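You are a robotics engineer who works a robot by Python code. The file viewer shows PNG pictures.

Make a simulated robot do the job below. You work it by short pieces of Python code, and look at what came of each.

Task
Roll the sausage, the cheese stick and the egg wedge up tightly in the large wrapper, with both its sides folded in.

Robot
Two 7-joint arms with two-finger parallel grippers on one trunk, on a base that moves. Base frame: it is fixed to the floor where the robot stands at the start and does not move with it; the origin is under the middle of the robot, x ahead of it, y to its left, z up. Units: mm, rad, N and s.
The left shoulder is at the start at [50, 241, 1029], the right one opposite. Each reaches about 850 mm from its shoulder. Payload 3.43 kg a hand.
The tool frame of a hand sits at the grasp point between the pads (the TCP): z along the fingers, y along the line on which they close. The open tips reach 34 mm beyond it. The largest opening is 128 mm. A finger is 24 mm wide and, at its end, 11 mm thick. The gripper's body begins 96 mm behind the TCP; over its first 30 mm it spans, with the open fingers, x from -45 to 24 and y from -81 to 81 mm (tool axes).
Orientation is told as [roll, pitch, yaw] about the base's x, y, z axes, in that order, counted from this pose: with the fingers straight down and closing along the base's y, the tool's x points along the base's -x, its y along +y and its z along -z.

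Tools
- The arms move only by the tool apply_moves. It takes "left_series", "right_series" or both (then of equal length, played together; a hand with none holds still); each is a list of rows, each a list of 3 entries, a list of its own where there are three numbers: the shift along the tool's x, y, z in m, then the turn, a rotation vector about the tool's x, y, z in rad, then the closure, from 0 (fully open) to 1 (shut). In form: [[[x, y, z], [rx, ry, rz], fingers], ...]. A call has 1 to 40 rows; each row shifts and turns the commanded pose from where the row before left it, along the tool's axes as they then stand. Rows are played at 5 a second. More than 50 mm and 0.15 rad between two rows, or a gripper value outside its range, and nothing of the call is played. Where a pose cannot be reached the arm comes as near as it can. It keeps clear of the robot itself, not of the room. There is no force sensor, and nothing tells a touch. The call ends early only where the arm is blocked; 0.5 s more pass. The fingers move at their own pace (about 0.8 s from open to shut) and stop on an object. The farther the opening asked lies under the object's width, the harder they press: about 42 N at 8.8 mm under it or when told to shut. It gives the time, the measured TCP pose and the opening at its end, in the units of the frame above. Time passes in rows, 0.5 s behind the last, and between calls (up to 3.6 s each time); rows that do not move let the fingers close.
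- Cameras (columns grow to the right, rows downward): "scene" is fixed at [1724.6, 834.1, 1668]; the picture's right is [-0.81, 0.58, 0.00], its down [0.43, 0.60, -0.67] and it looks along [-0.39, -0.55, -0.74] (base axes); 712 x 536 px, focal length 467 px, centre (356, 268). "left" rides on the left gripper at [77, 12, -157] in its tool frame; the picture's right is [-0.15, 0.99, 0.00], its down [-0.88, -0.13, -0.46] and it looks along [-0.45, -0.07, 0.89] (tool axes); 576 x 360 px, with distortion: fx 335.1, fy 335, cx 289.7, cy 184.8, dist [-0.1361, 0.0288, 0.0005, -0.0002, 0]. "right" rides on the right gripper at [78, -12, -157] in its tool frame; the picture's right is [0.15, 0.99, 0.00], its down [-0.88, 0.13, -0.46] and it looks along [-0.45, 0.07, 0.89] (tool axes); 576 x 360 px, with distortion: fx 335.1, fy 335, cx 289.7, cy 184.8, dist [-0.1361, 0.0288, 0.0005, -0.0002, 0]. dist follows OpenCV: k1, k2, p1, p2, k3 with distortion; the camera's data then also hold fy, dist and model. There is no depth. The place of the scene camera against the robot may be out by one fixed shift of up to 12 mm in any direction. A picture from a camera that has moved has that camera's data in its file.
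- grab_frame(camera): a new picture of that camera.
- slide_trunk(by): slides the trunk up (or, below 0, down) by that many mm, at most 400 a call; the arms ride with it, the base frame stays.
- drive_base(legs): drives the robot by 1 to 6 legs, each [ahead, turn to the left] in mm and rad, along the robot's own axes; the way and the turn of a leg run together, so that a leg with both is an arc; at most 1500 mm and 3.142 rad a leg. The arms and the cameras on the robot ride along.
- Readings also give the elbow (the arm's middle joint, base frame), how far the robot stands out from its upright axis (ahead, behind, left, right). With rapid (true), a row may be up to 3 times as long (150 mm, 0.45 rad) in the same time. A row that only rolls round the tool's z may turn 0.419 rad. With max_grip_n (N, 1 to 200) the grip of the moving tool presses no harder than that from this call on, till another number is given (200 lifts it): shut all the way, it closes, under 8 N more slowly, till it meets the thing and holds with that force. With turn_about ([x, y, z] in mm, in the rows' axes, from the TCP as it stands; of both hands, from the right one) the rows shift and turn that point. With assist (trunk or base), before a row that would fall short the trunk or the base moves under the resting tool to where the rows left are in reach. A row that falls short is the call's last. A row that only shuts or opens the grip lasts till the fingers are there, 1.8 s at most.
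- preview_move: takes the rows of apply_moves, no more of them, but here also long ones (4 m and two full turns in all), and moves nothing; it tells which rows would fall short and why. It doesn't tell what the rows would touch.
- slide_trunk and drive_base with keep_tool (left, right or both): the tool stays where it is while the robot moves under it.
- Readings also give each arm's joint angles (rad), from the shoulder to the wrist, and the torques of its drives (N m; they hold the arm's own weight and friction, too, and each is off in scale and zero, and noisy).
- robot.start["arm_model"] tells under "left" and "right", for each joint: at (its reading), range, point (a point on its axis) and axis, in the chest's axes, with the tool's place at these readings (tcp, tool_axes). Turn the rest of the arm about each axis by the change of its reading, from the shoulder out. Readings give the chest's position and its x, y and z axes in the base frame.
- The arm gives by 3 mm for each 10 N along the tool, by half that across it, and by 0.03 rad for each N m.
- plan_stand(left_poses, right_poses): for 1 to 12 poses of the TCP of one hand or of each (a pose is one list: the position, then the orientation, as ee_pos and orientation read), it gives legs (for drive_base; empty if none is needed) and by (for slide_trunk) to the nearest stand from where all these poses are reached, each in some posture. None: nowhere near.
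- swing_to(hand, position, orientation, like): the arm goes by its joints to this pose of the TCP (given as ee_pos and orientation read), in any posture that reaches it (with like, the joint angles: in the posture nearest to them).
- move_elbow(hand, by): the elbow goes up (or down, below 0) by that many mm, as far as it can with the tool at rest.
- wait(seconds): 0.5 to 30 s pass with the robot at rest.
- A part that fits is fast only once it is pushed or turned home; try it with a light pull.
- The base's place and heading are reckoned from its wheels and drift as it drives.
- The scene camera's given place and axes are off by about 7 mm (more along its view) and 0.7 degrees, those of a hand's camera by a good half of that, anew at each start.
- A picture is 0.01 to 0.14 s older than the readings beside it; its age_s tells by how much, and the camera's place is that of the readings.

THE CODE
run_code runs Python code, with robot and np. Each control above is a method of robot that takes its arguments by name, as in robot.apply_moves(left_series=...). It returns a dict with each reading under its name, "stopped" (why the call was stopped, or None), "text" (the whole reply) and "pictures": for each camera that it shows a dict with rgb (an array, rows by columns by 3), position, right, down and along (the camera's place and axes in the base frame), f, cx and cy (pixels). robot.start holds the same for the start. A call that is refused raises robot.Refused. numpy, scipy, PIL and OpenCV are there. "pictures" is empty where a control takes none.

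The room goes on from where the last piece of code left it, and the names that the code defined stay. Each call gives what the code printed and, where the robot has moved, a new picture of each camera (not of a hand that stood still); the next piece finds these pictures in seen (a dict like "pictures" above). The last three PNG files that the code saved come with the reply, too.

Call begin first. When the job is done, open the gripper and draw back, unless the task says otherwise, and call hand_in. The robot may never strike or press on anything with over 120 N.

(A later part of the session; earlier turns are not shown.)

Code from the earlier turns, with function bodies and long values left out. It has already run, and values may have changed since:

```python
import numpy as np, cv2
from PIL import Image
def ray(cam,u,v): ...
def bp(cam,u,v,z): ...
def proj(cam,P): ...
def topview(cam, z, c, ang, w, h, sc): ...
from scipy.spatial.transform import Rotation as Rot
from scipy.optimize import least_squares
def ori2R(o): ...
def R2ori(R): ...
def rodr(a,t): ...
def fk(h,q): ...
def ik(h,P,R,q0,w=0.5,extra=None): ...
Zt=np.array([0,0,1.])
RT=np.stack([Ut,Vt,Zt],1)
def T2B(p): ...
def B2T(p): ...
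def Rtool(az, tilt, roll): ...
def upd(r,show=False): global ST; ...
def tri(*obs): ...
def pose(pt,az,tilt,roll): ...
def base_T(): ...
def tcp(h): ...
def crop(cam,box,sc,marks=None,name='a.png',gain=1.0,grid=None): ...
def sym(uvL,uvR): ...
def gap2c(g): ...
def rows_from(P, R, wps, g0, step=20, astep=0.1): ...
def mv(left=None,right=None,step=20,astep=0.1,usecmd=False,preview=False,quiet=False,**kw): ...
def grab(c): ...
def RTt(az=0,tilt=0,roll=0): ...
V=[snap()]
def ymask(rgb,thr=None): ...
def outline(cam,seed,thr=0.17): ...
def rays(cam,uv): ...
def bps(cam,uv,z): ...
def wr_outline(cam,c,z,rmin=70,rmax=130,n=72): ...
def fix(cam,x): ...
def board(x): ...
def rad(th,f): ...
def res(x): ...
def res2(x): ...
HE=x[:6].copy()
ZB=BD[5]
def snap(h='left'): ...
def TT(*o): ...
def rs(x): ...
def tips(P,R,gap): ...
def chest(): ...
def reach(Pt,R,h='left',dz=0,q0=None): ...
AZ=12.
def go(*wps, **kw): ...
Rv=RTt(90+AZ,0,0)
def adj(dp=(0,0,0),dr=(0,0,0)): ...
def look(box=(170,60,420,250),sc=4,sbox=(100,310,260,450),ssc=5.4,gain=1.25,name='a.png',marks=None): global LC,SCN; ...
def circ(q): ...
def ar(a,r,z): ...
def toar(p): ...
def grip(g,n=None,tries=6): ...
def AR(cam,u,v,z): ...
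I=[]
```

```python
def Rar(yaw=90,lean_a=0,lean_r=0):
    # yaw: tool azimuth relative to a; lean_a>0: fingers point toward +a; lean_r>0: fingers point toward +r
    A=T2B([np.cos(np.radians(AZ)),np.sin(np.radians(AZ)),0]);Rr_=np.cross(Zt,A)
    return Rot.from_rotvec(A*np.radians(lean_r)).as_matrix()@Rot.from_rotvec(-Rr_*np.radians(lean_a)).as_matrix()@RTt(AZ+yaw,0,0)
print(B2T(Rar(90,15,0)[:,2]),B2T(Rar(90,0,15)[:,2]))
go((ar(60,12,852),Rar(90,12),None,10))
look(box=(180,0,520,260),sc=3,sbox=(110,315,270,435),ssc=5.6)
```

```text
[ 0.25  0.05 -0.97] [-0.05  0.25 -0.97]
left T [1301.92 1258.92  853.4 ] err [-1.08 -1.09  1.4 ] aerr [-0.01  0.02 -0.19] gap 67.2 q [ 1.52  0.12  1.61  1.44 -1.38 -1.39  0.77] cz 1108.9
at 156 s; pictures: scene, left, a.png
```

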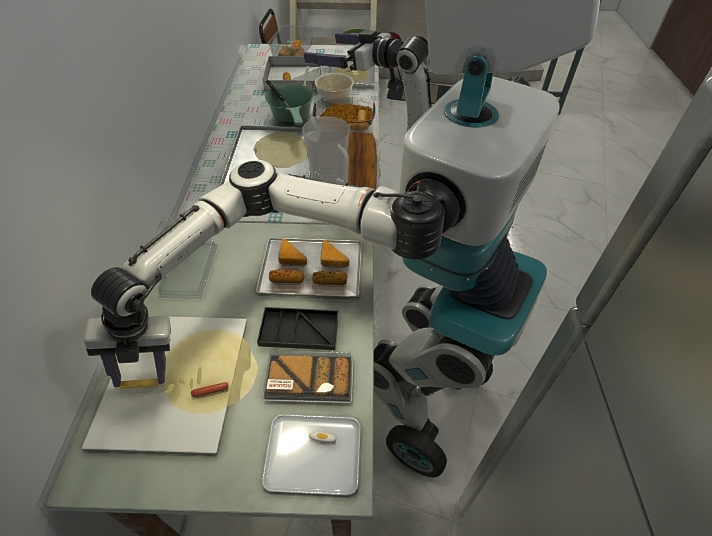

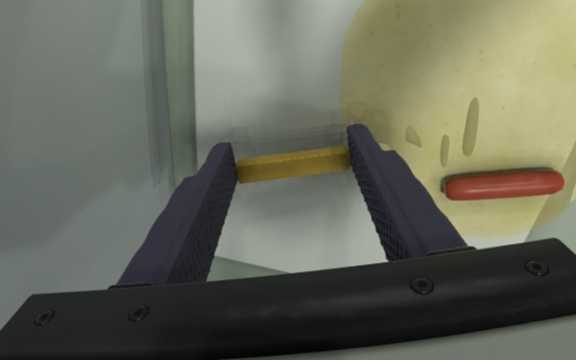

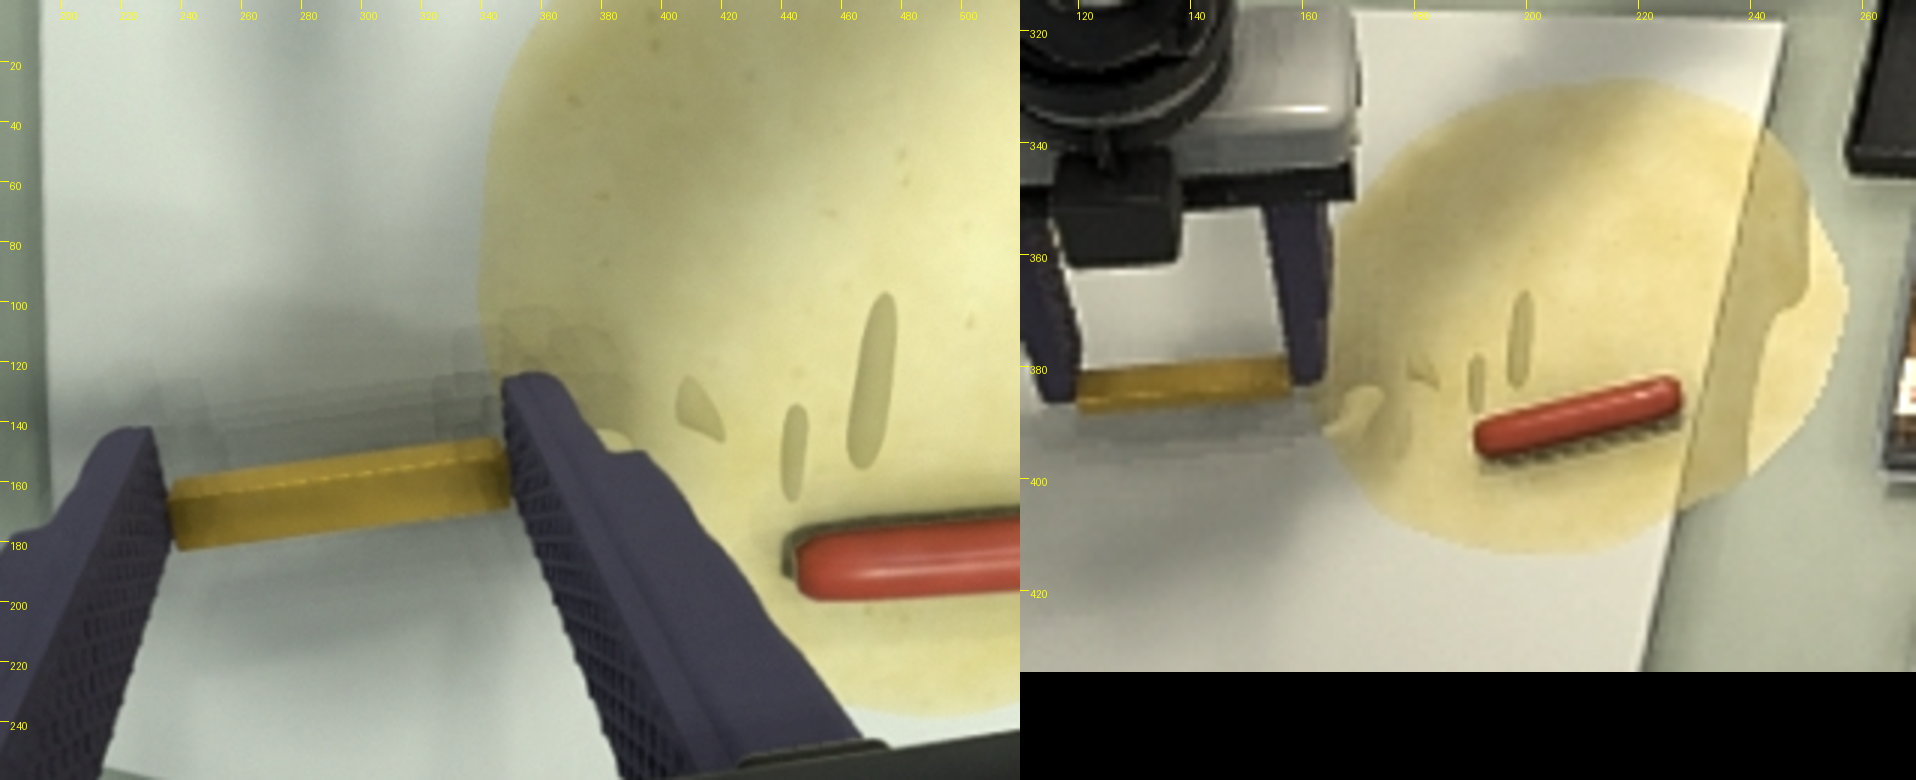

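```python
go((ar(40,12,875),Rv),(ar(-60,0,875),Rv))
look(box=(110,0,470,260),sc=3,sbox=(140,315,280,435),ssc=6)
def blob(cam,cond,z):
    f=cam['rgb'].astype(float);m=cond(f[...,0],f[...,1],f[...,2]).astype(np.uint8)
    n,lab,st,_=cv2.connectedComponentsWithStats(m);i=1+np.argmax(st[1:,4]);vv,uu=np.nonzero(lab==i)
    q=toar(bps(cam,np.stack([uu,vv],1),z)@RT)[:,:2];c=q.mean(0);w,U_=np.linalg.eigh(np.cov(q.T));d=U_[:,1]*np.sign(U_[0,1]);nn=np.array([-d[1],d[0]])
    s=(q-c)@d;t=(q-c)@nn;c=c+d*(s.max()+s.min())/2+nn*(np.percentile(t,99)+np.percentile(t,1))/2
    return c,np.degrees(np.arctan2(d[1],d[0])),np.ptp(s),np.percentile(t,99)-np.percentile(t,1)
red=lambda r,g,b:(r>1.45*g)&(r>50)&(r>1.5*b)
print(blob(LC,red,802),blob(SCN,lambda r,g,b:red(r,g,b)&(np.arange(536)[:,None]>330)&(np.arange(712)[None]<260),802))
```

```text
left T [1187.02 1222.59  875.7 ] err [-1.1  -0.74  0.7 ] aerr [-0.05  0.22 -0.19] gap 67.2 q [ 1.56 -0.07  1.56  1.79 -1.56 -1.59  0.62] cz 1110.6
(array([-61.99,  47.88]), np.float64(3.1701909085869575), np.float64(71.30911326660532), np.float64(16.32014877962957)) (array([-62.3 ,  48.99]), np.float64(3.2851734609106913), np.float64(69.83999058895199), np.float64(16.313070900775223))
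at 158 s; pictures: scene, left, a.png
```

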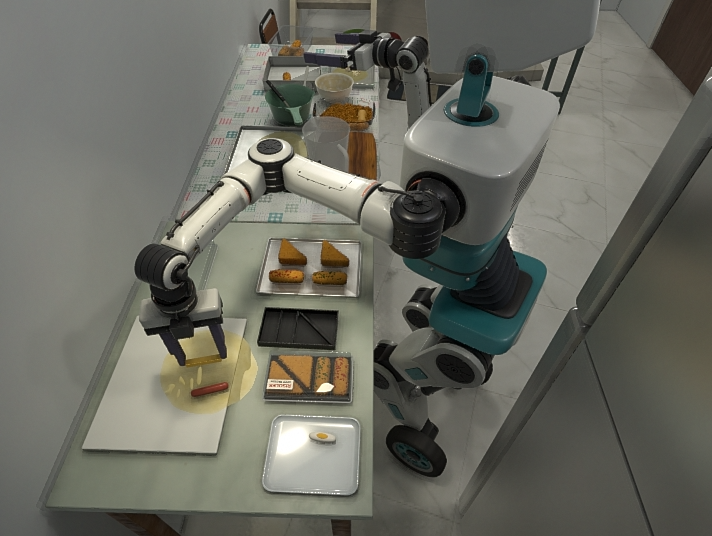

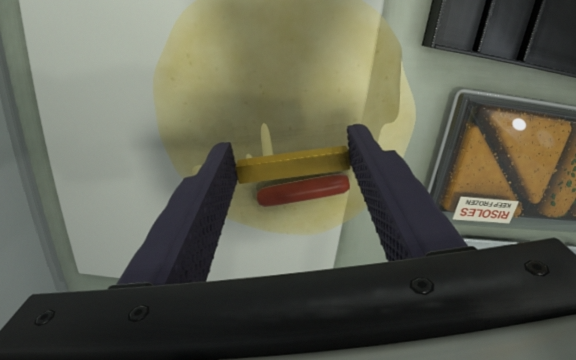

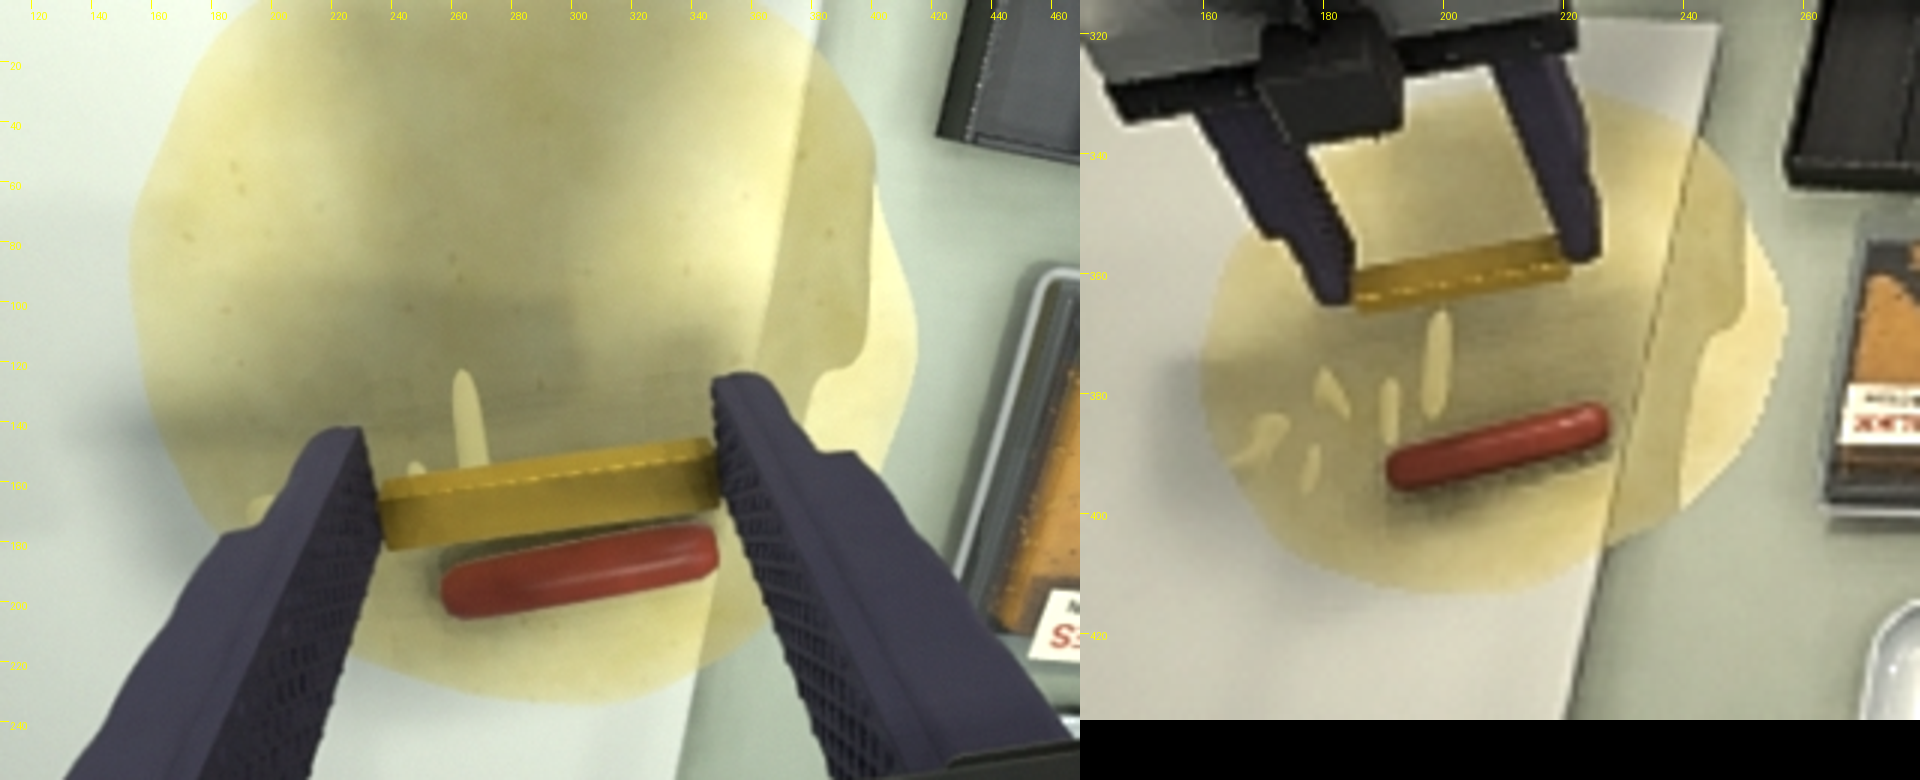

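```python
def wfit(cam,c0,umin=1140):
    o=wr_outline(cam,c0,ZB+1.5);q=bps(cam,o,ZB+1.5)@RT;q=q[q[:,0]>umin]
    r=least_squares(lambda x:np.hypot(q[:,0]-x[0],q[:,1]-x[1])-98.7,list(c0),loss='soft_l1');return r.x,len(q),np.std(r.fun)
w_=wfit(LC,(1187,1220));print(w_,toar(np.append(w_[0],0)))
wc=toar(np.append(w_[0],0))
go((ar(wc[0]-1,wc[1]+14,850),),(ar(wc[0]-1,wc[1]+14,837),None,None,4),(None,None,0,1),(None,None,74,1),(None,None,82,3),(ar(wc[0]-1,wc[1]+14,880),None,82))
look(box=(110,0,470,260),sc=3,sbox=(140,315,280,435),ssc=6)
```

```text
(array([1189.41, 1217.34]), 27, np.float64(1.4298021187817636)) [-59.97  -6.12   0.  ]
left T [1186.27 1230.68  881.2 ] err [ 0.75 -0.15  1.2 ] aerr [ 0.04  0.07 -0.01] gap 82.4 q [ 1.57 -0.05  1.55  1.79 -1.58 -1.59  0.6 ] cz 1108.8
at 162 s; pictures: scene, left, a.png
```

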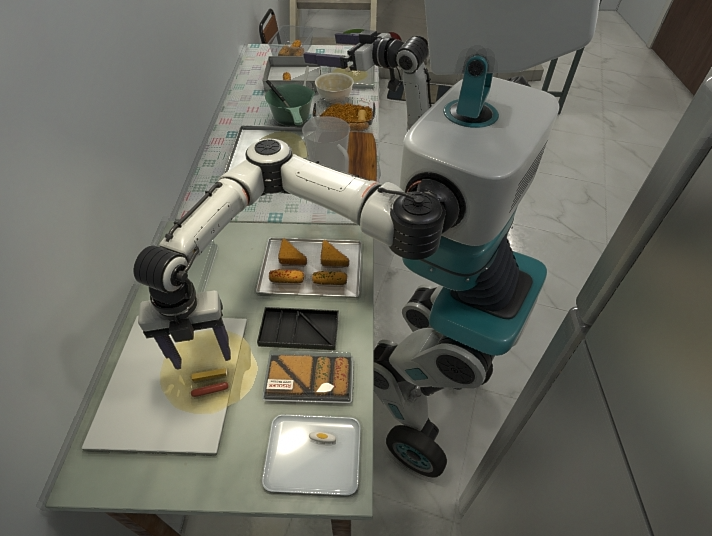

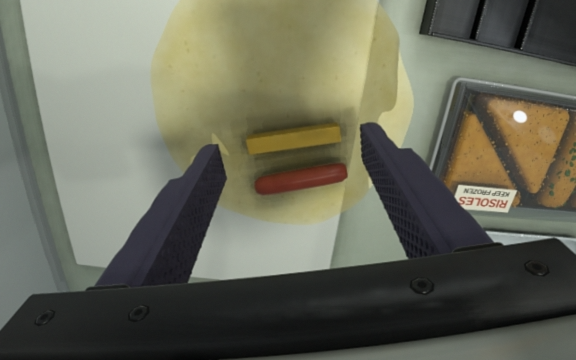

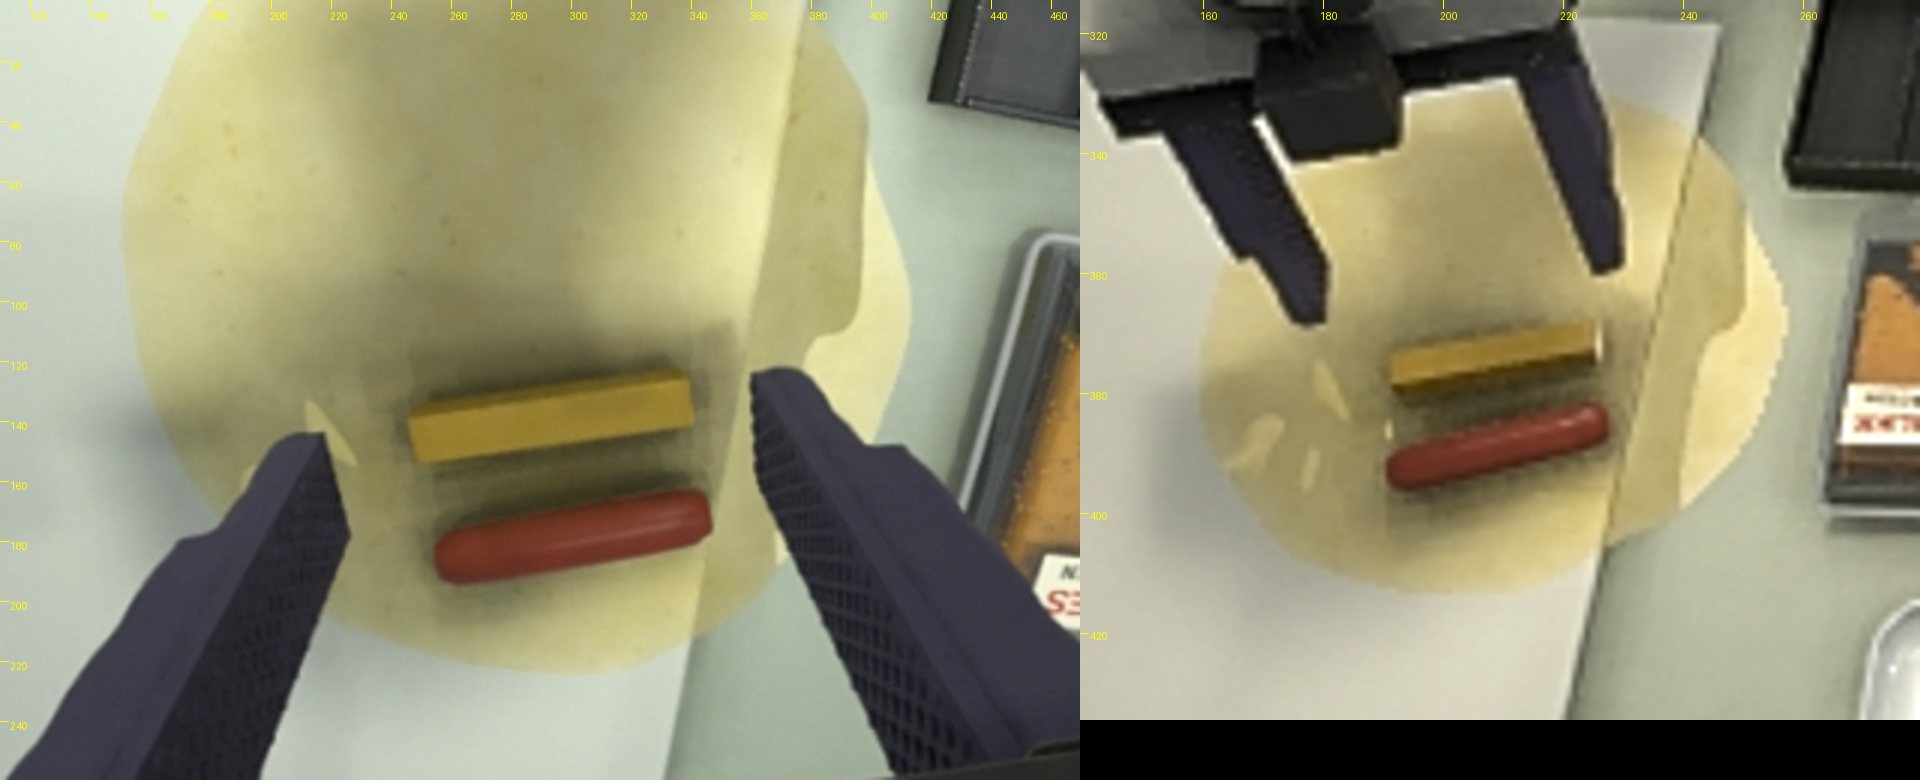

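```python
def edge_along(cam,p0,d,z=None,L=60):
    # first yellow->board transition from ar-point p0 along direction d
    z=ZB+1.5 if z is None else z
    s=np.arange(0,L,0.25);P=np.array([T2B(ar(p0[0]+d[0]*t,p0[1]+d[1]*t,z)) for t in s]);uv=proj(cam,P).astype(np.float32)
    a=cv2.remap(ymask(cam['rgb']),uv[None,:,0],uv[None,:,1],cv2.INTER_LINEAR)[0];g=a[:-12]-a[12:];i=np.argmax(g)
    return np.array(p0)+np.array(d)*s[i+6],round(float(g[i]),2)
for r_ in(-30,-18,-6,6,18): print(edge_along(LC,(10,r_),(1,0)))
ea=edge_along(LC,(10,-6),(1,0))[0][0]
grip(30,200)
go((ar(ea-12,-6,870),Rv,30),(ar(ea-12,-6,833),))
look(sbox=(140,315,280,435),ssc=6)
```

```text
(array([ 36.25, -30.  ]), 0.15)
(array([ 37.75, -18.  ]), 0.15)
(array([38.5, -6. ]), 0.16)
(array([37.5,  6. ]), 0.17)
(array([35.5, 18. ]), 0.16)
gap 29.4
left T [1274.6  1235.69  833.3 ] err [0.64 0.25 0.3 ] aerr [ 0.04  0.07 -0.01] gap 29.4 q [ 1.5   0.13  1.62  1.35 -1.51 -1.52  0.87] cz 1110.9
at 165 s; pictures: scene, left, a.png
```

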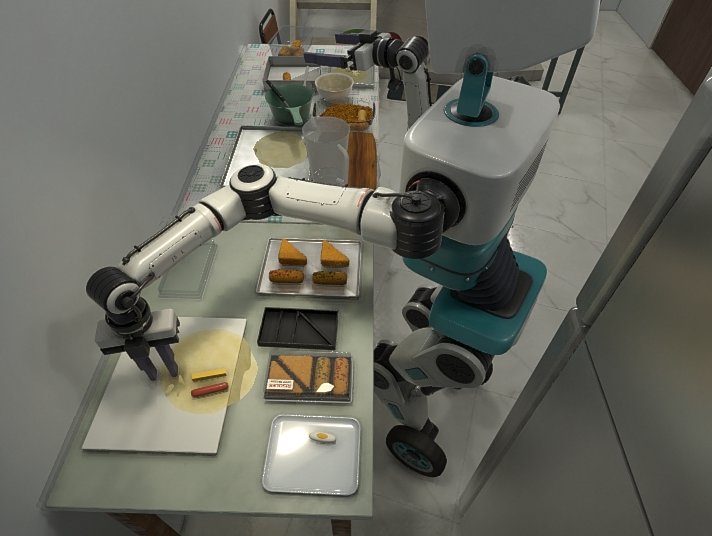

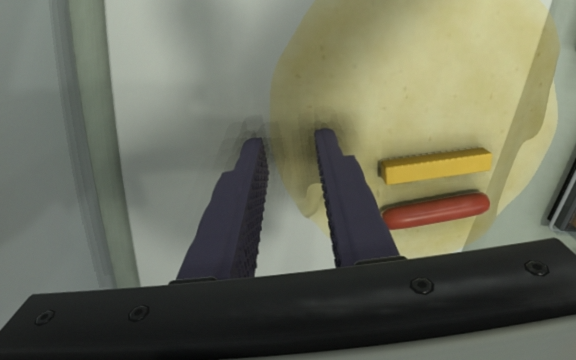

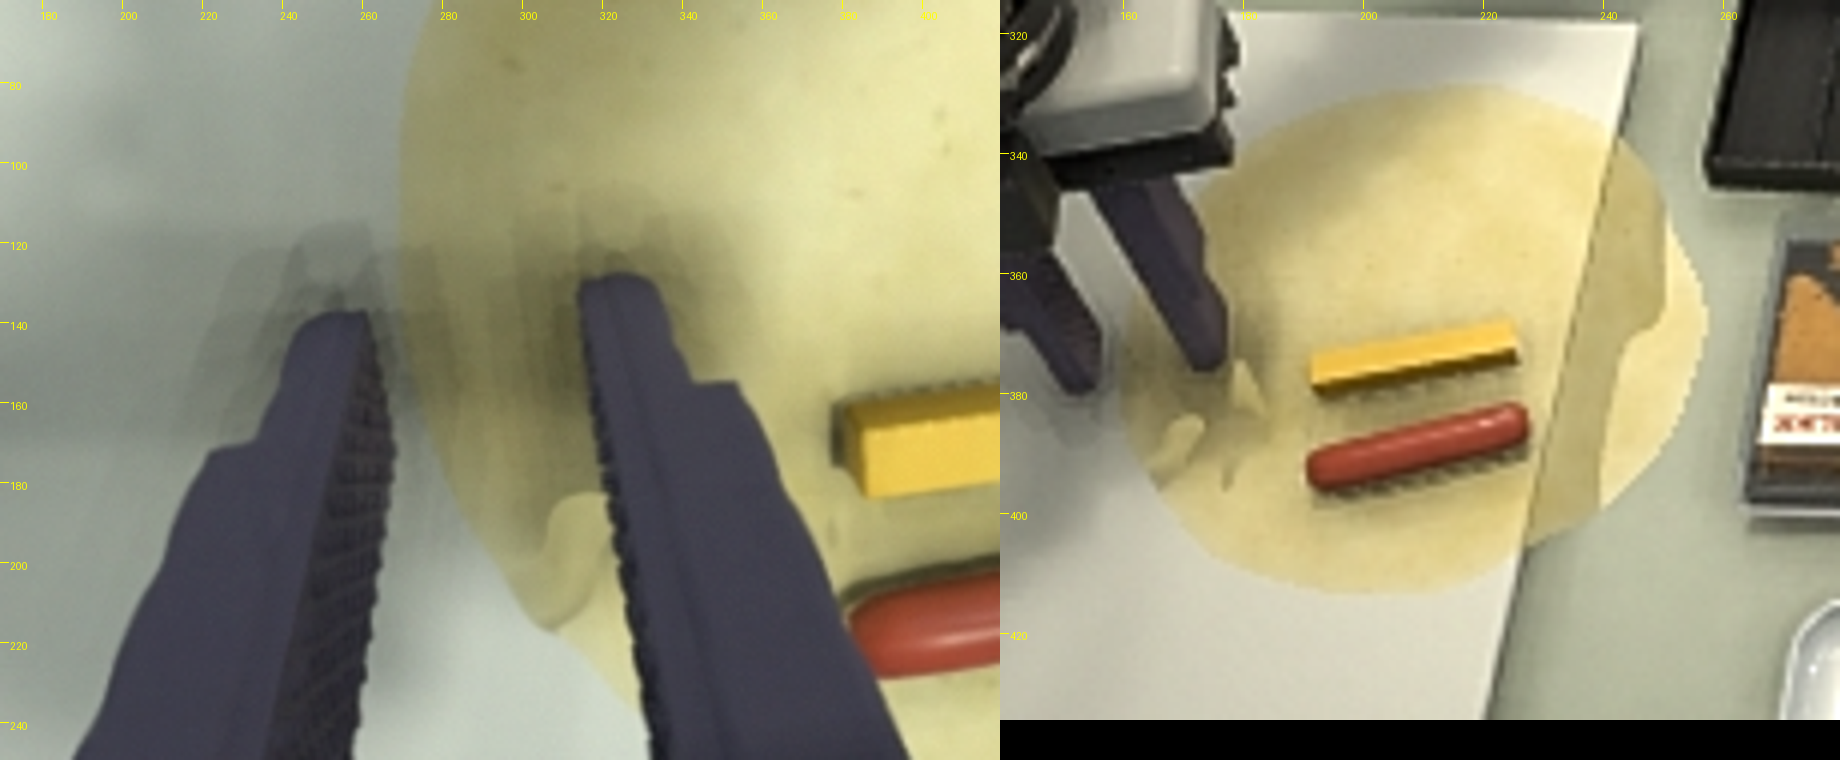

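```python
def pinch(a,r,da=0,dr=0,z=826.3,n=15,g=30):
    go((ar(a,r,z),None,g,3),quiet=True)
    go((ar(a+da/2,r+dr/2,z),None,g/2+1,5),max_grip_n=n,quiet=True)
    go((ar(a+da,r+dr,z+0.2),None,0,4),(None,None,0,3),(ar(a+da,r+dr,z+7),None,0,2))
pinch(ea-12,-6,da=-2)
look(sbox=(140,315,280,435),ssc=6)
```

```text
left T [1271.63 1234.81  834.2 ] err [-0.38 -0.21  0.9 ] aerr [-0.06 -0.25 -0.24] gap 2.4 q [ 1.49  0.12  1.62  1.37 -1.5  -1.52  0.86] cz 1110.9
at 174 s; pictures: scene, left, a.png
```

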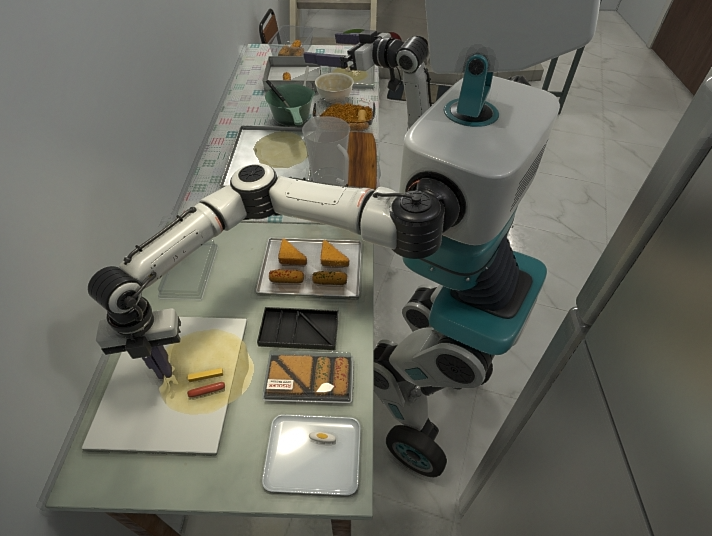

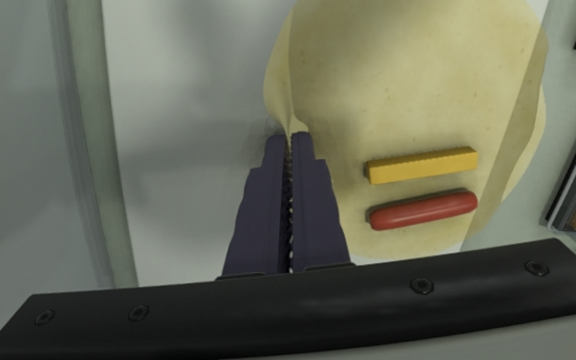

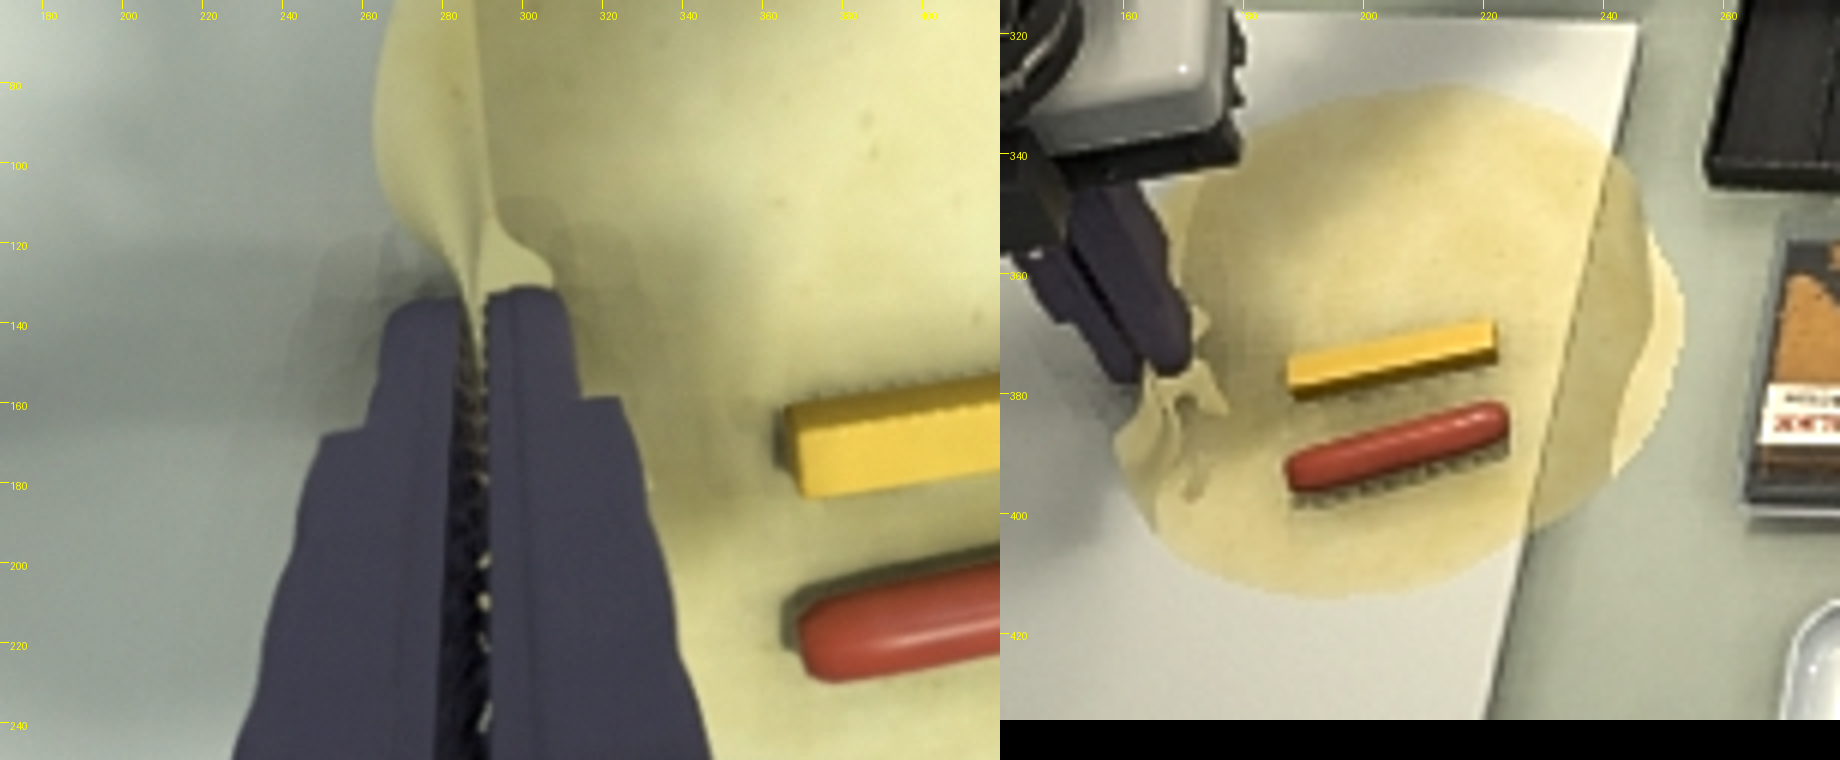

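```python
def tip(a,r,h,R):
    # TCP (table frame) for the fingertip centre at height h above the board
    return ar(a,r,793.2+h)-34*B2T(R[:,2])
Rl=Rar(90,8)
go((tip(50,0,6,Rl),Rl,None,10),(tip(77,6,5,Rl),Rl,None,10),(None,None,0,2),(None,None,28,5),(None,None,28,2),(tip(70,6,40,Rl),None,28))
grip(128,200) if False else None
go((ar(-10,0,890),Rv,128),max_grip_n=200)
look(box=(110,0,470,260),sc=3)
w_=wfit(LC,(1247,1236));print(w_,toar(np.append(w_[0],0)),blob(LC,red,802))
```

```text
left T [1309.8  1253.98  868.8 ] err [ 0.41 -1.26  1.93] aerr [ 0.15 -0.17 -0.3 ] gap 28.0 q [ 1.54  0.17  1.57  1.33 -1.45 -1.46  0.85] cz 1111.5
left T [1236.58 1232.2   890.1 ] err [-0.44 -1.52  0.1 ] aerr [ 0.14 -0.09 -0.3 ] gap 127.9 q [ 1.58  0.04  1.54  1.56 -1.58 -1.6   0.74] cz 1112.6
(array([1252.34, 1232.5 ]), 51, np.float64(1.7647898929386723)) [ 4.74 -4.38  0.  ] (array([-7.12, 46.76]), np.float64(12.565242072392651), np.float64(71.26880800360644), np.float64(16.061772053983532))
at 182 s; pictures: scene, left, a.png
```

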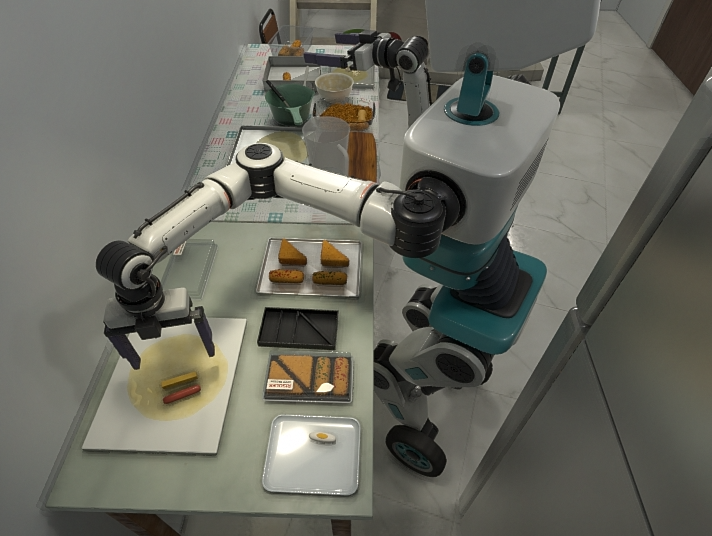

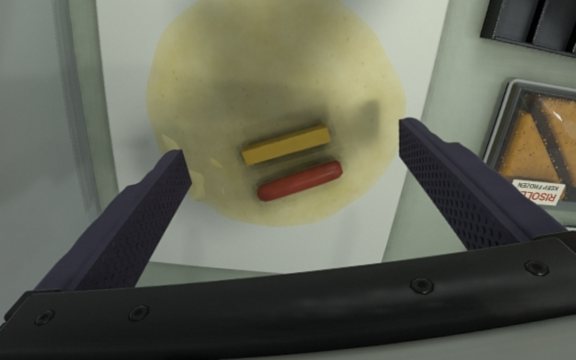

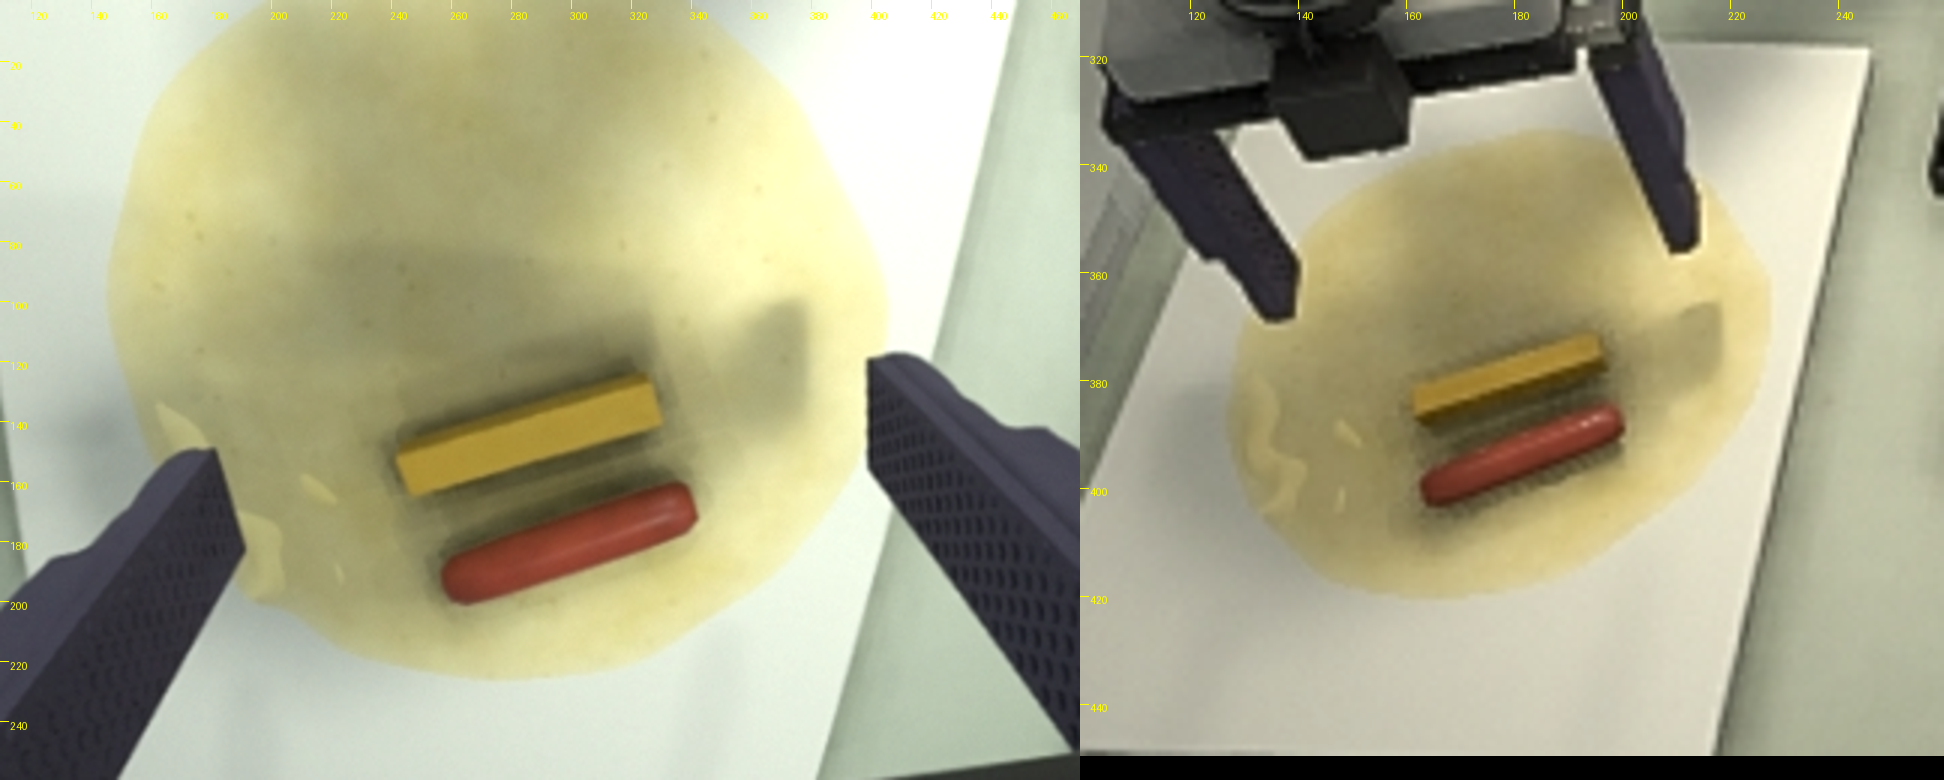

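```python
WC=w_[0].copy()
c1=(AR(LC,242,151,805.8)+AR(LC,247,165,805.8))/2;c2=(AR(LC,325.5,128.5,805.8)+AR(LC,330,141,805.8))/2
cc=(c1+c2)/2;ca=np.degrees(np.arctan2(*(c1-c2)[[1,0]]));print(c1,c2,cc,ca)
sb=blob(LC,red,802.5);print(sb)
go((ar(cc[0],cc[1],870),Rar(90+ca),84),(ar(cc[0],cc[1],833),None,84))
look(box=(170,60,420,250),name='b.png')
grip(0,6)
go((ar(cc[0],cc[1],838),),(ar(0,19,838),Rv,None,5),(ar(0,19,834.7),None,None,3),(None,None,74,1),(None,None,82,3),(ar(0,19,875),None,82))
look(box=(170,60,420,250))
```

```text
[ 25.94  23.52 805.8 ] [-39.11  14.04 805.8 ] [ -6.59  18.78 805.8 ] 8.293949851859011
(array([-11.88,  50.89]), np.float64(12.565242072392671), np.float64(71.12080496502116), np.float64(16.028416773663242))
left T [1241.3  1247.82  834.2 ] err [-0.7  -1.68  1.2 ] aerr [ 0.23  0.03 -0.17] gap 84.0 q [ 1.48  0.1   1.62  1.5  -1.49 -1.52  0.89] cz 1112.6
gap 67.2
left T [1249.   1251.41  875.9 ] err [0.61 0.32 0.9 ] aerr [ 0.22  0.05 -0.24] gap 81.7 q [ 1.58  0.11  1.57  1.48 -1.58 -1.57  0.76] cz 1108.6
at 190 s; pictures: scene, left, b.png, a.png
```

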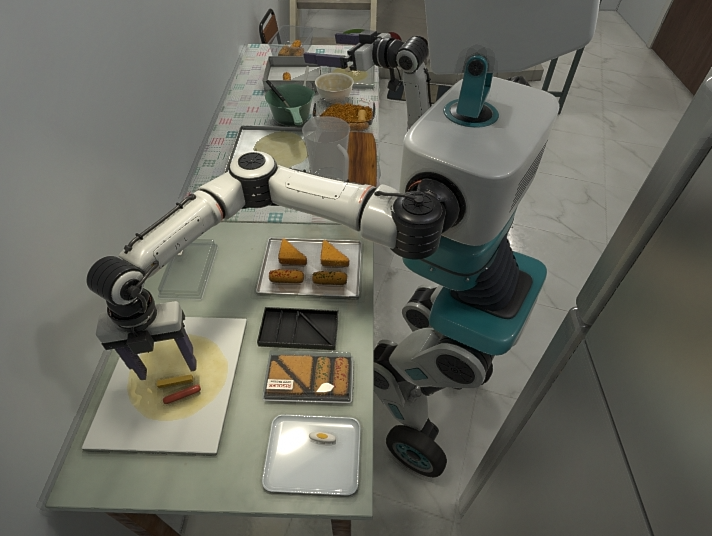

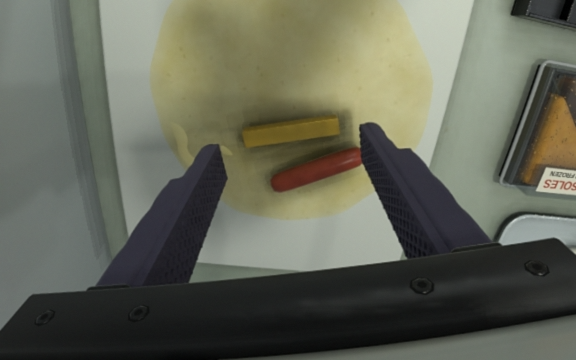

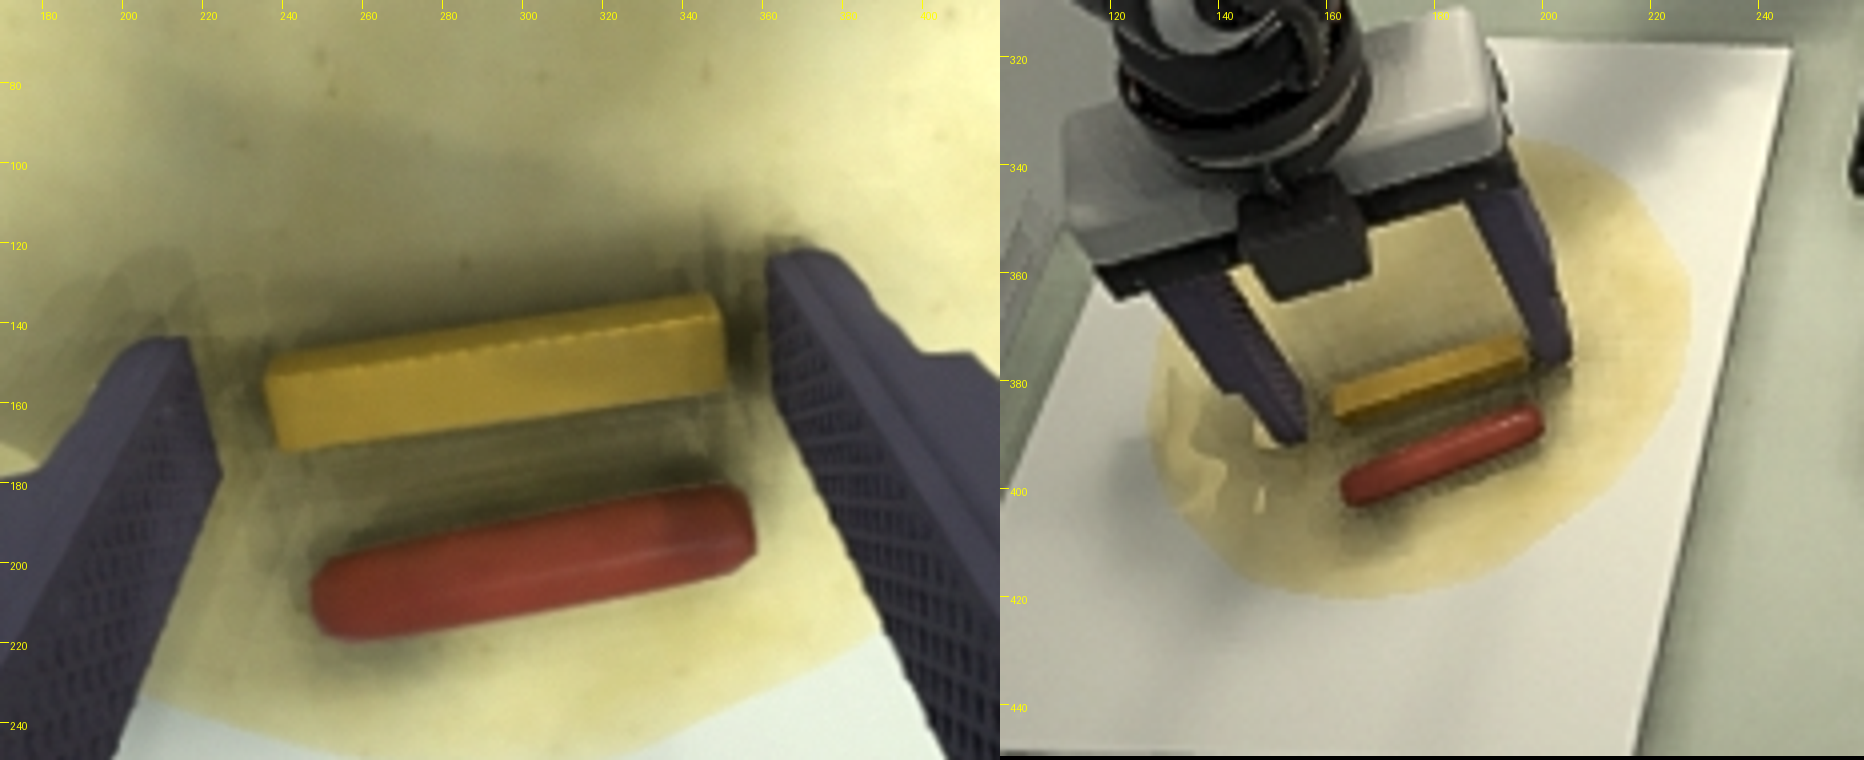

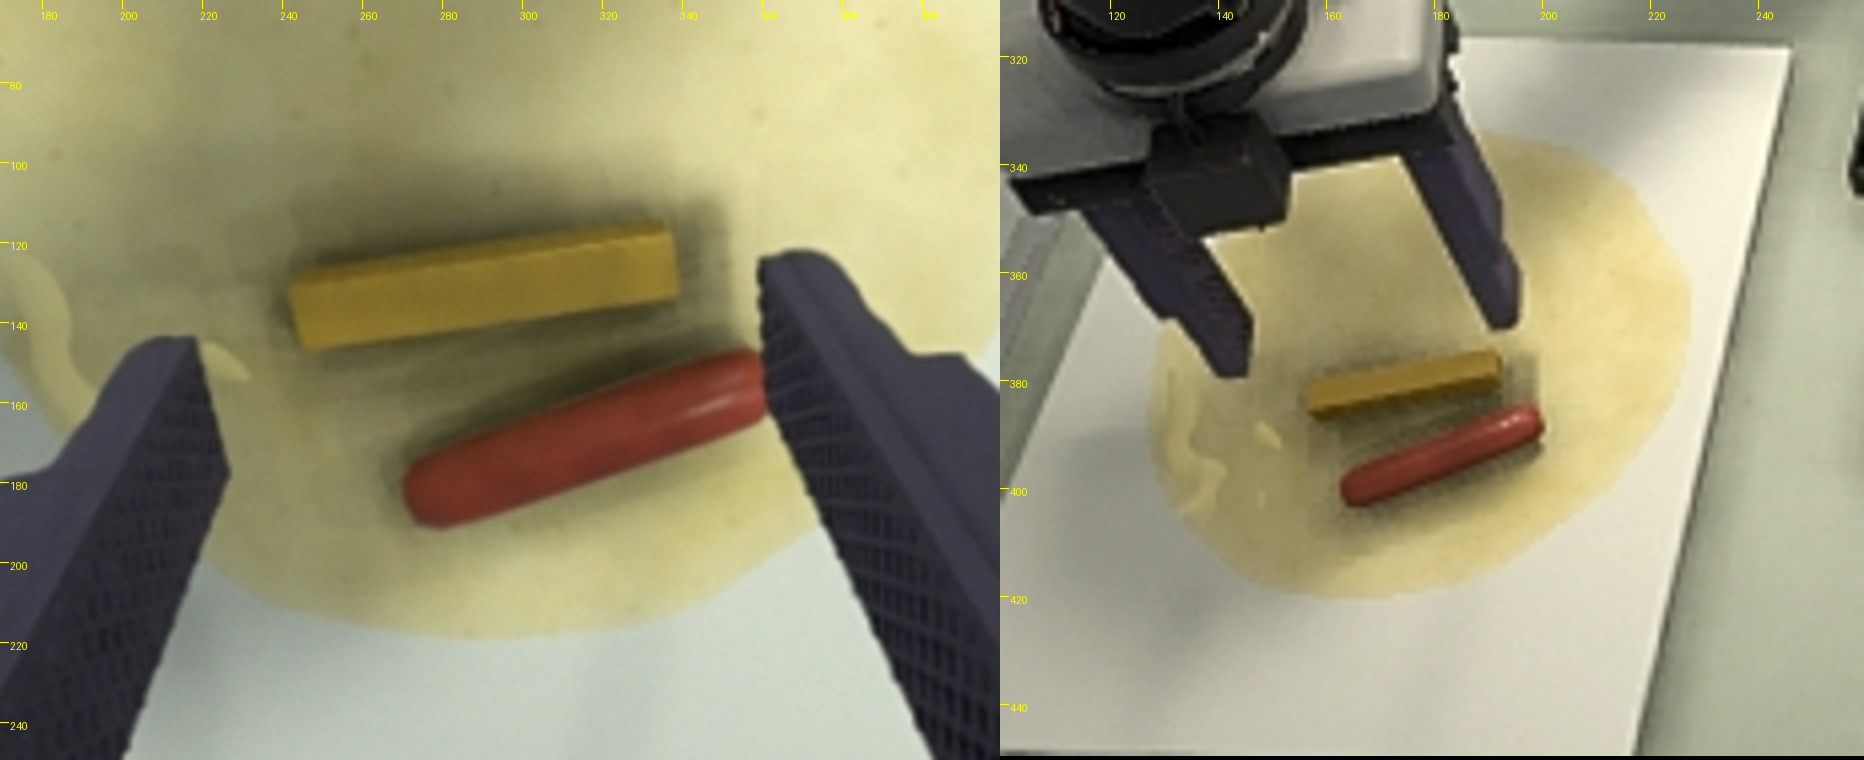

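```python
c1=(AR(LC,242,133,805.8)+AR(LC,245,147.5,805.8))/2;c2=(AR(LC,337,118.5,805.8)+AR(LC,339.5,133.5,805.8))/2
cc=(c1+c2)/2;print(c1,c2,cc)
t=np.radians(sb[1]);p0=sb[0]+4*np.array([-np.sin(t),np.cos(t)])
go((ar(p0[0],p0[1],870),Rar(90+sb[1]),88),(ar(p0[0],p0[1],833),None,88),max_grip_n=200)
grip(0,6)
go((ar(p0[0],p0[1],839),),(ar(0,cc[1]+24,839),Rv,None,6),(ar(0,cc[1]+22,836),None,None,2))
look(box=(170,60,420,250));print(blob(LC,red,805.5))
```

```text
[ 34.67  20.02 805.8 ] [-31.62  19.26 805.8 ] [  1.52  19.64 805.8 ]
left T [1229.3  1283.16  832.3 ] err [ 0.83 -0.29 -0.7 ] aerr [ 0.1  -0.21 -0.09] gap 93.6 q [ 1.5   0.17  1.64  1.52 -1.5  -1.51  0.88] cz 1108.6
gap 71.3
left T [1243.21 1273.76  836.3 ] err [-0.47  0.52  0.3 ] aerr [ 0.14 -0.09  0.04] gap 71.3 q [ 1.5   0.16  1.62  1.46 -1.5  -1.52  0.72] cz 1108.6
(array([-0.56, 38.44]), np.float64(1.3572711260353654), np.float64(67.17705498881631), np.float64(15.553389166708847))
at 198 s; pictures: scene, left, a.png
```

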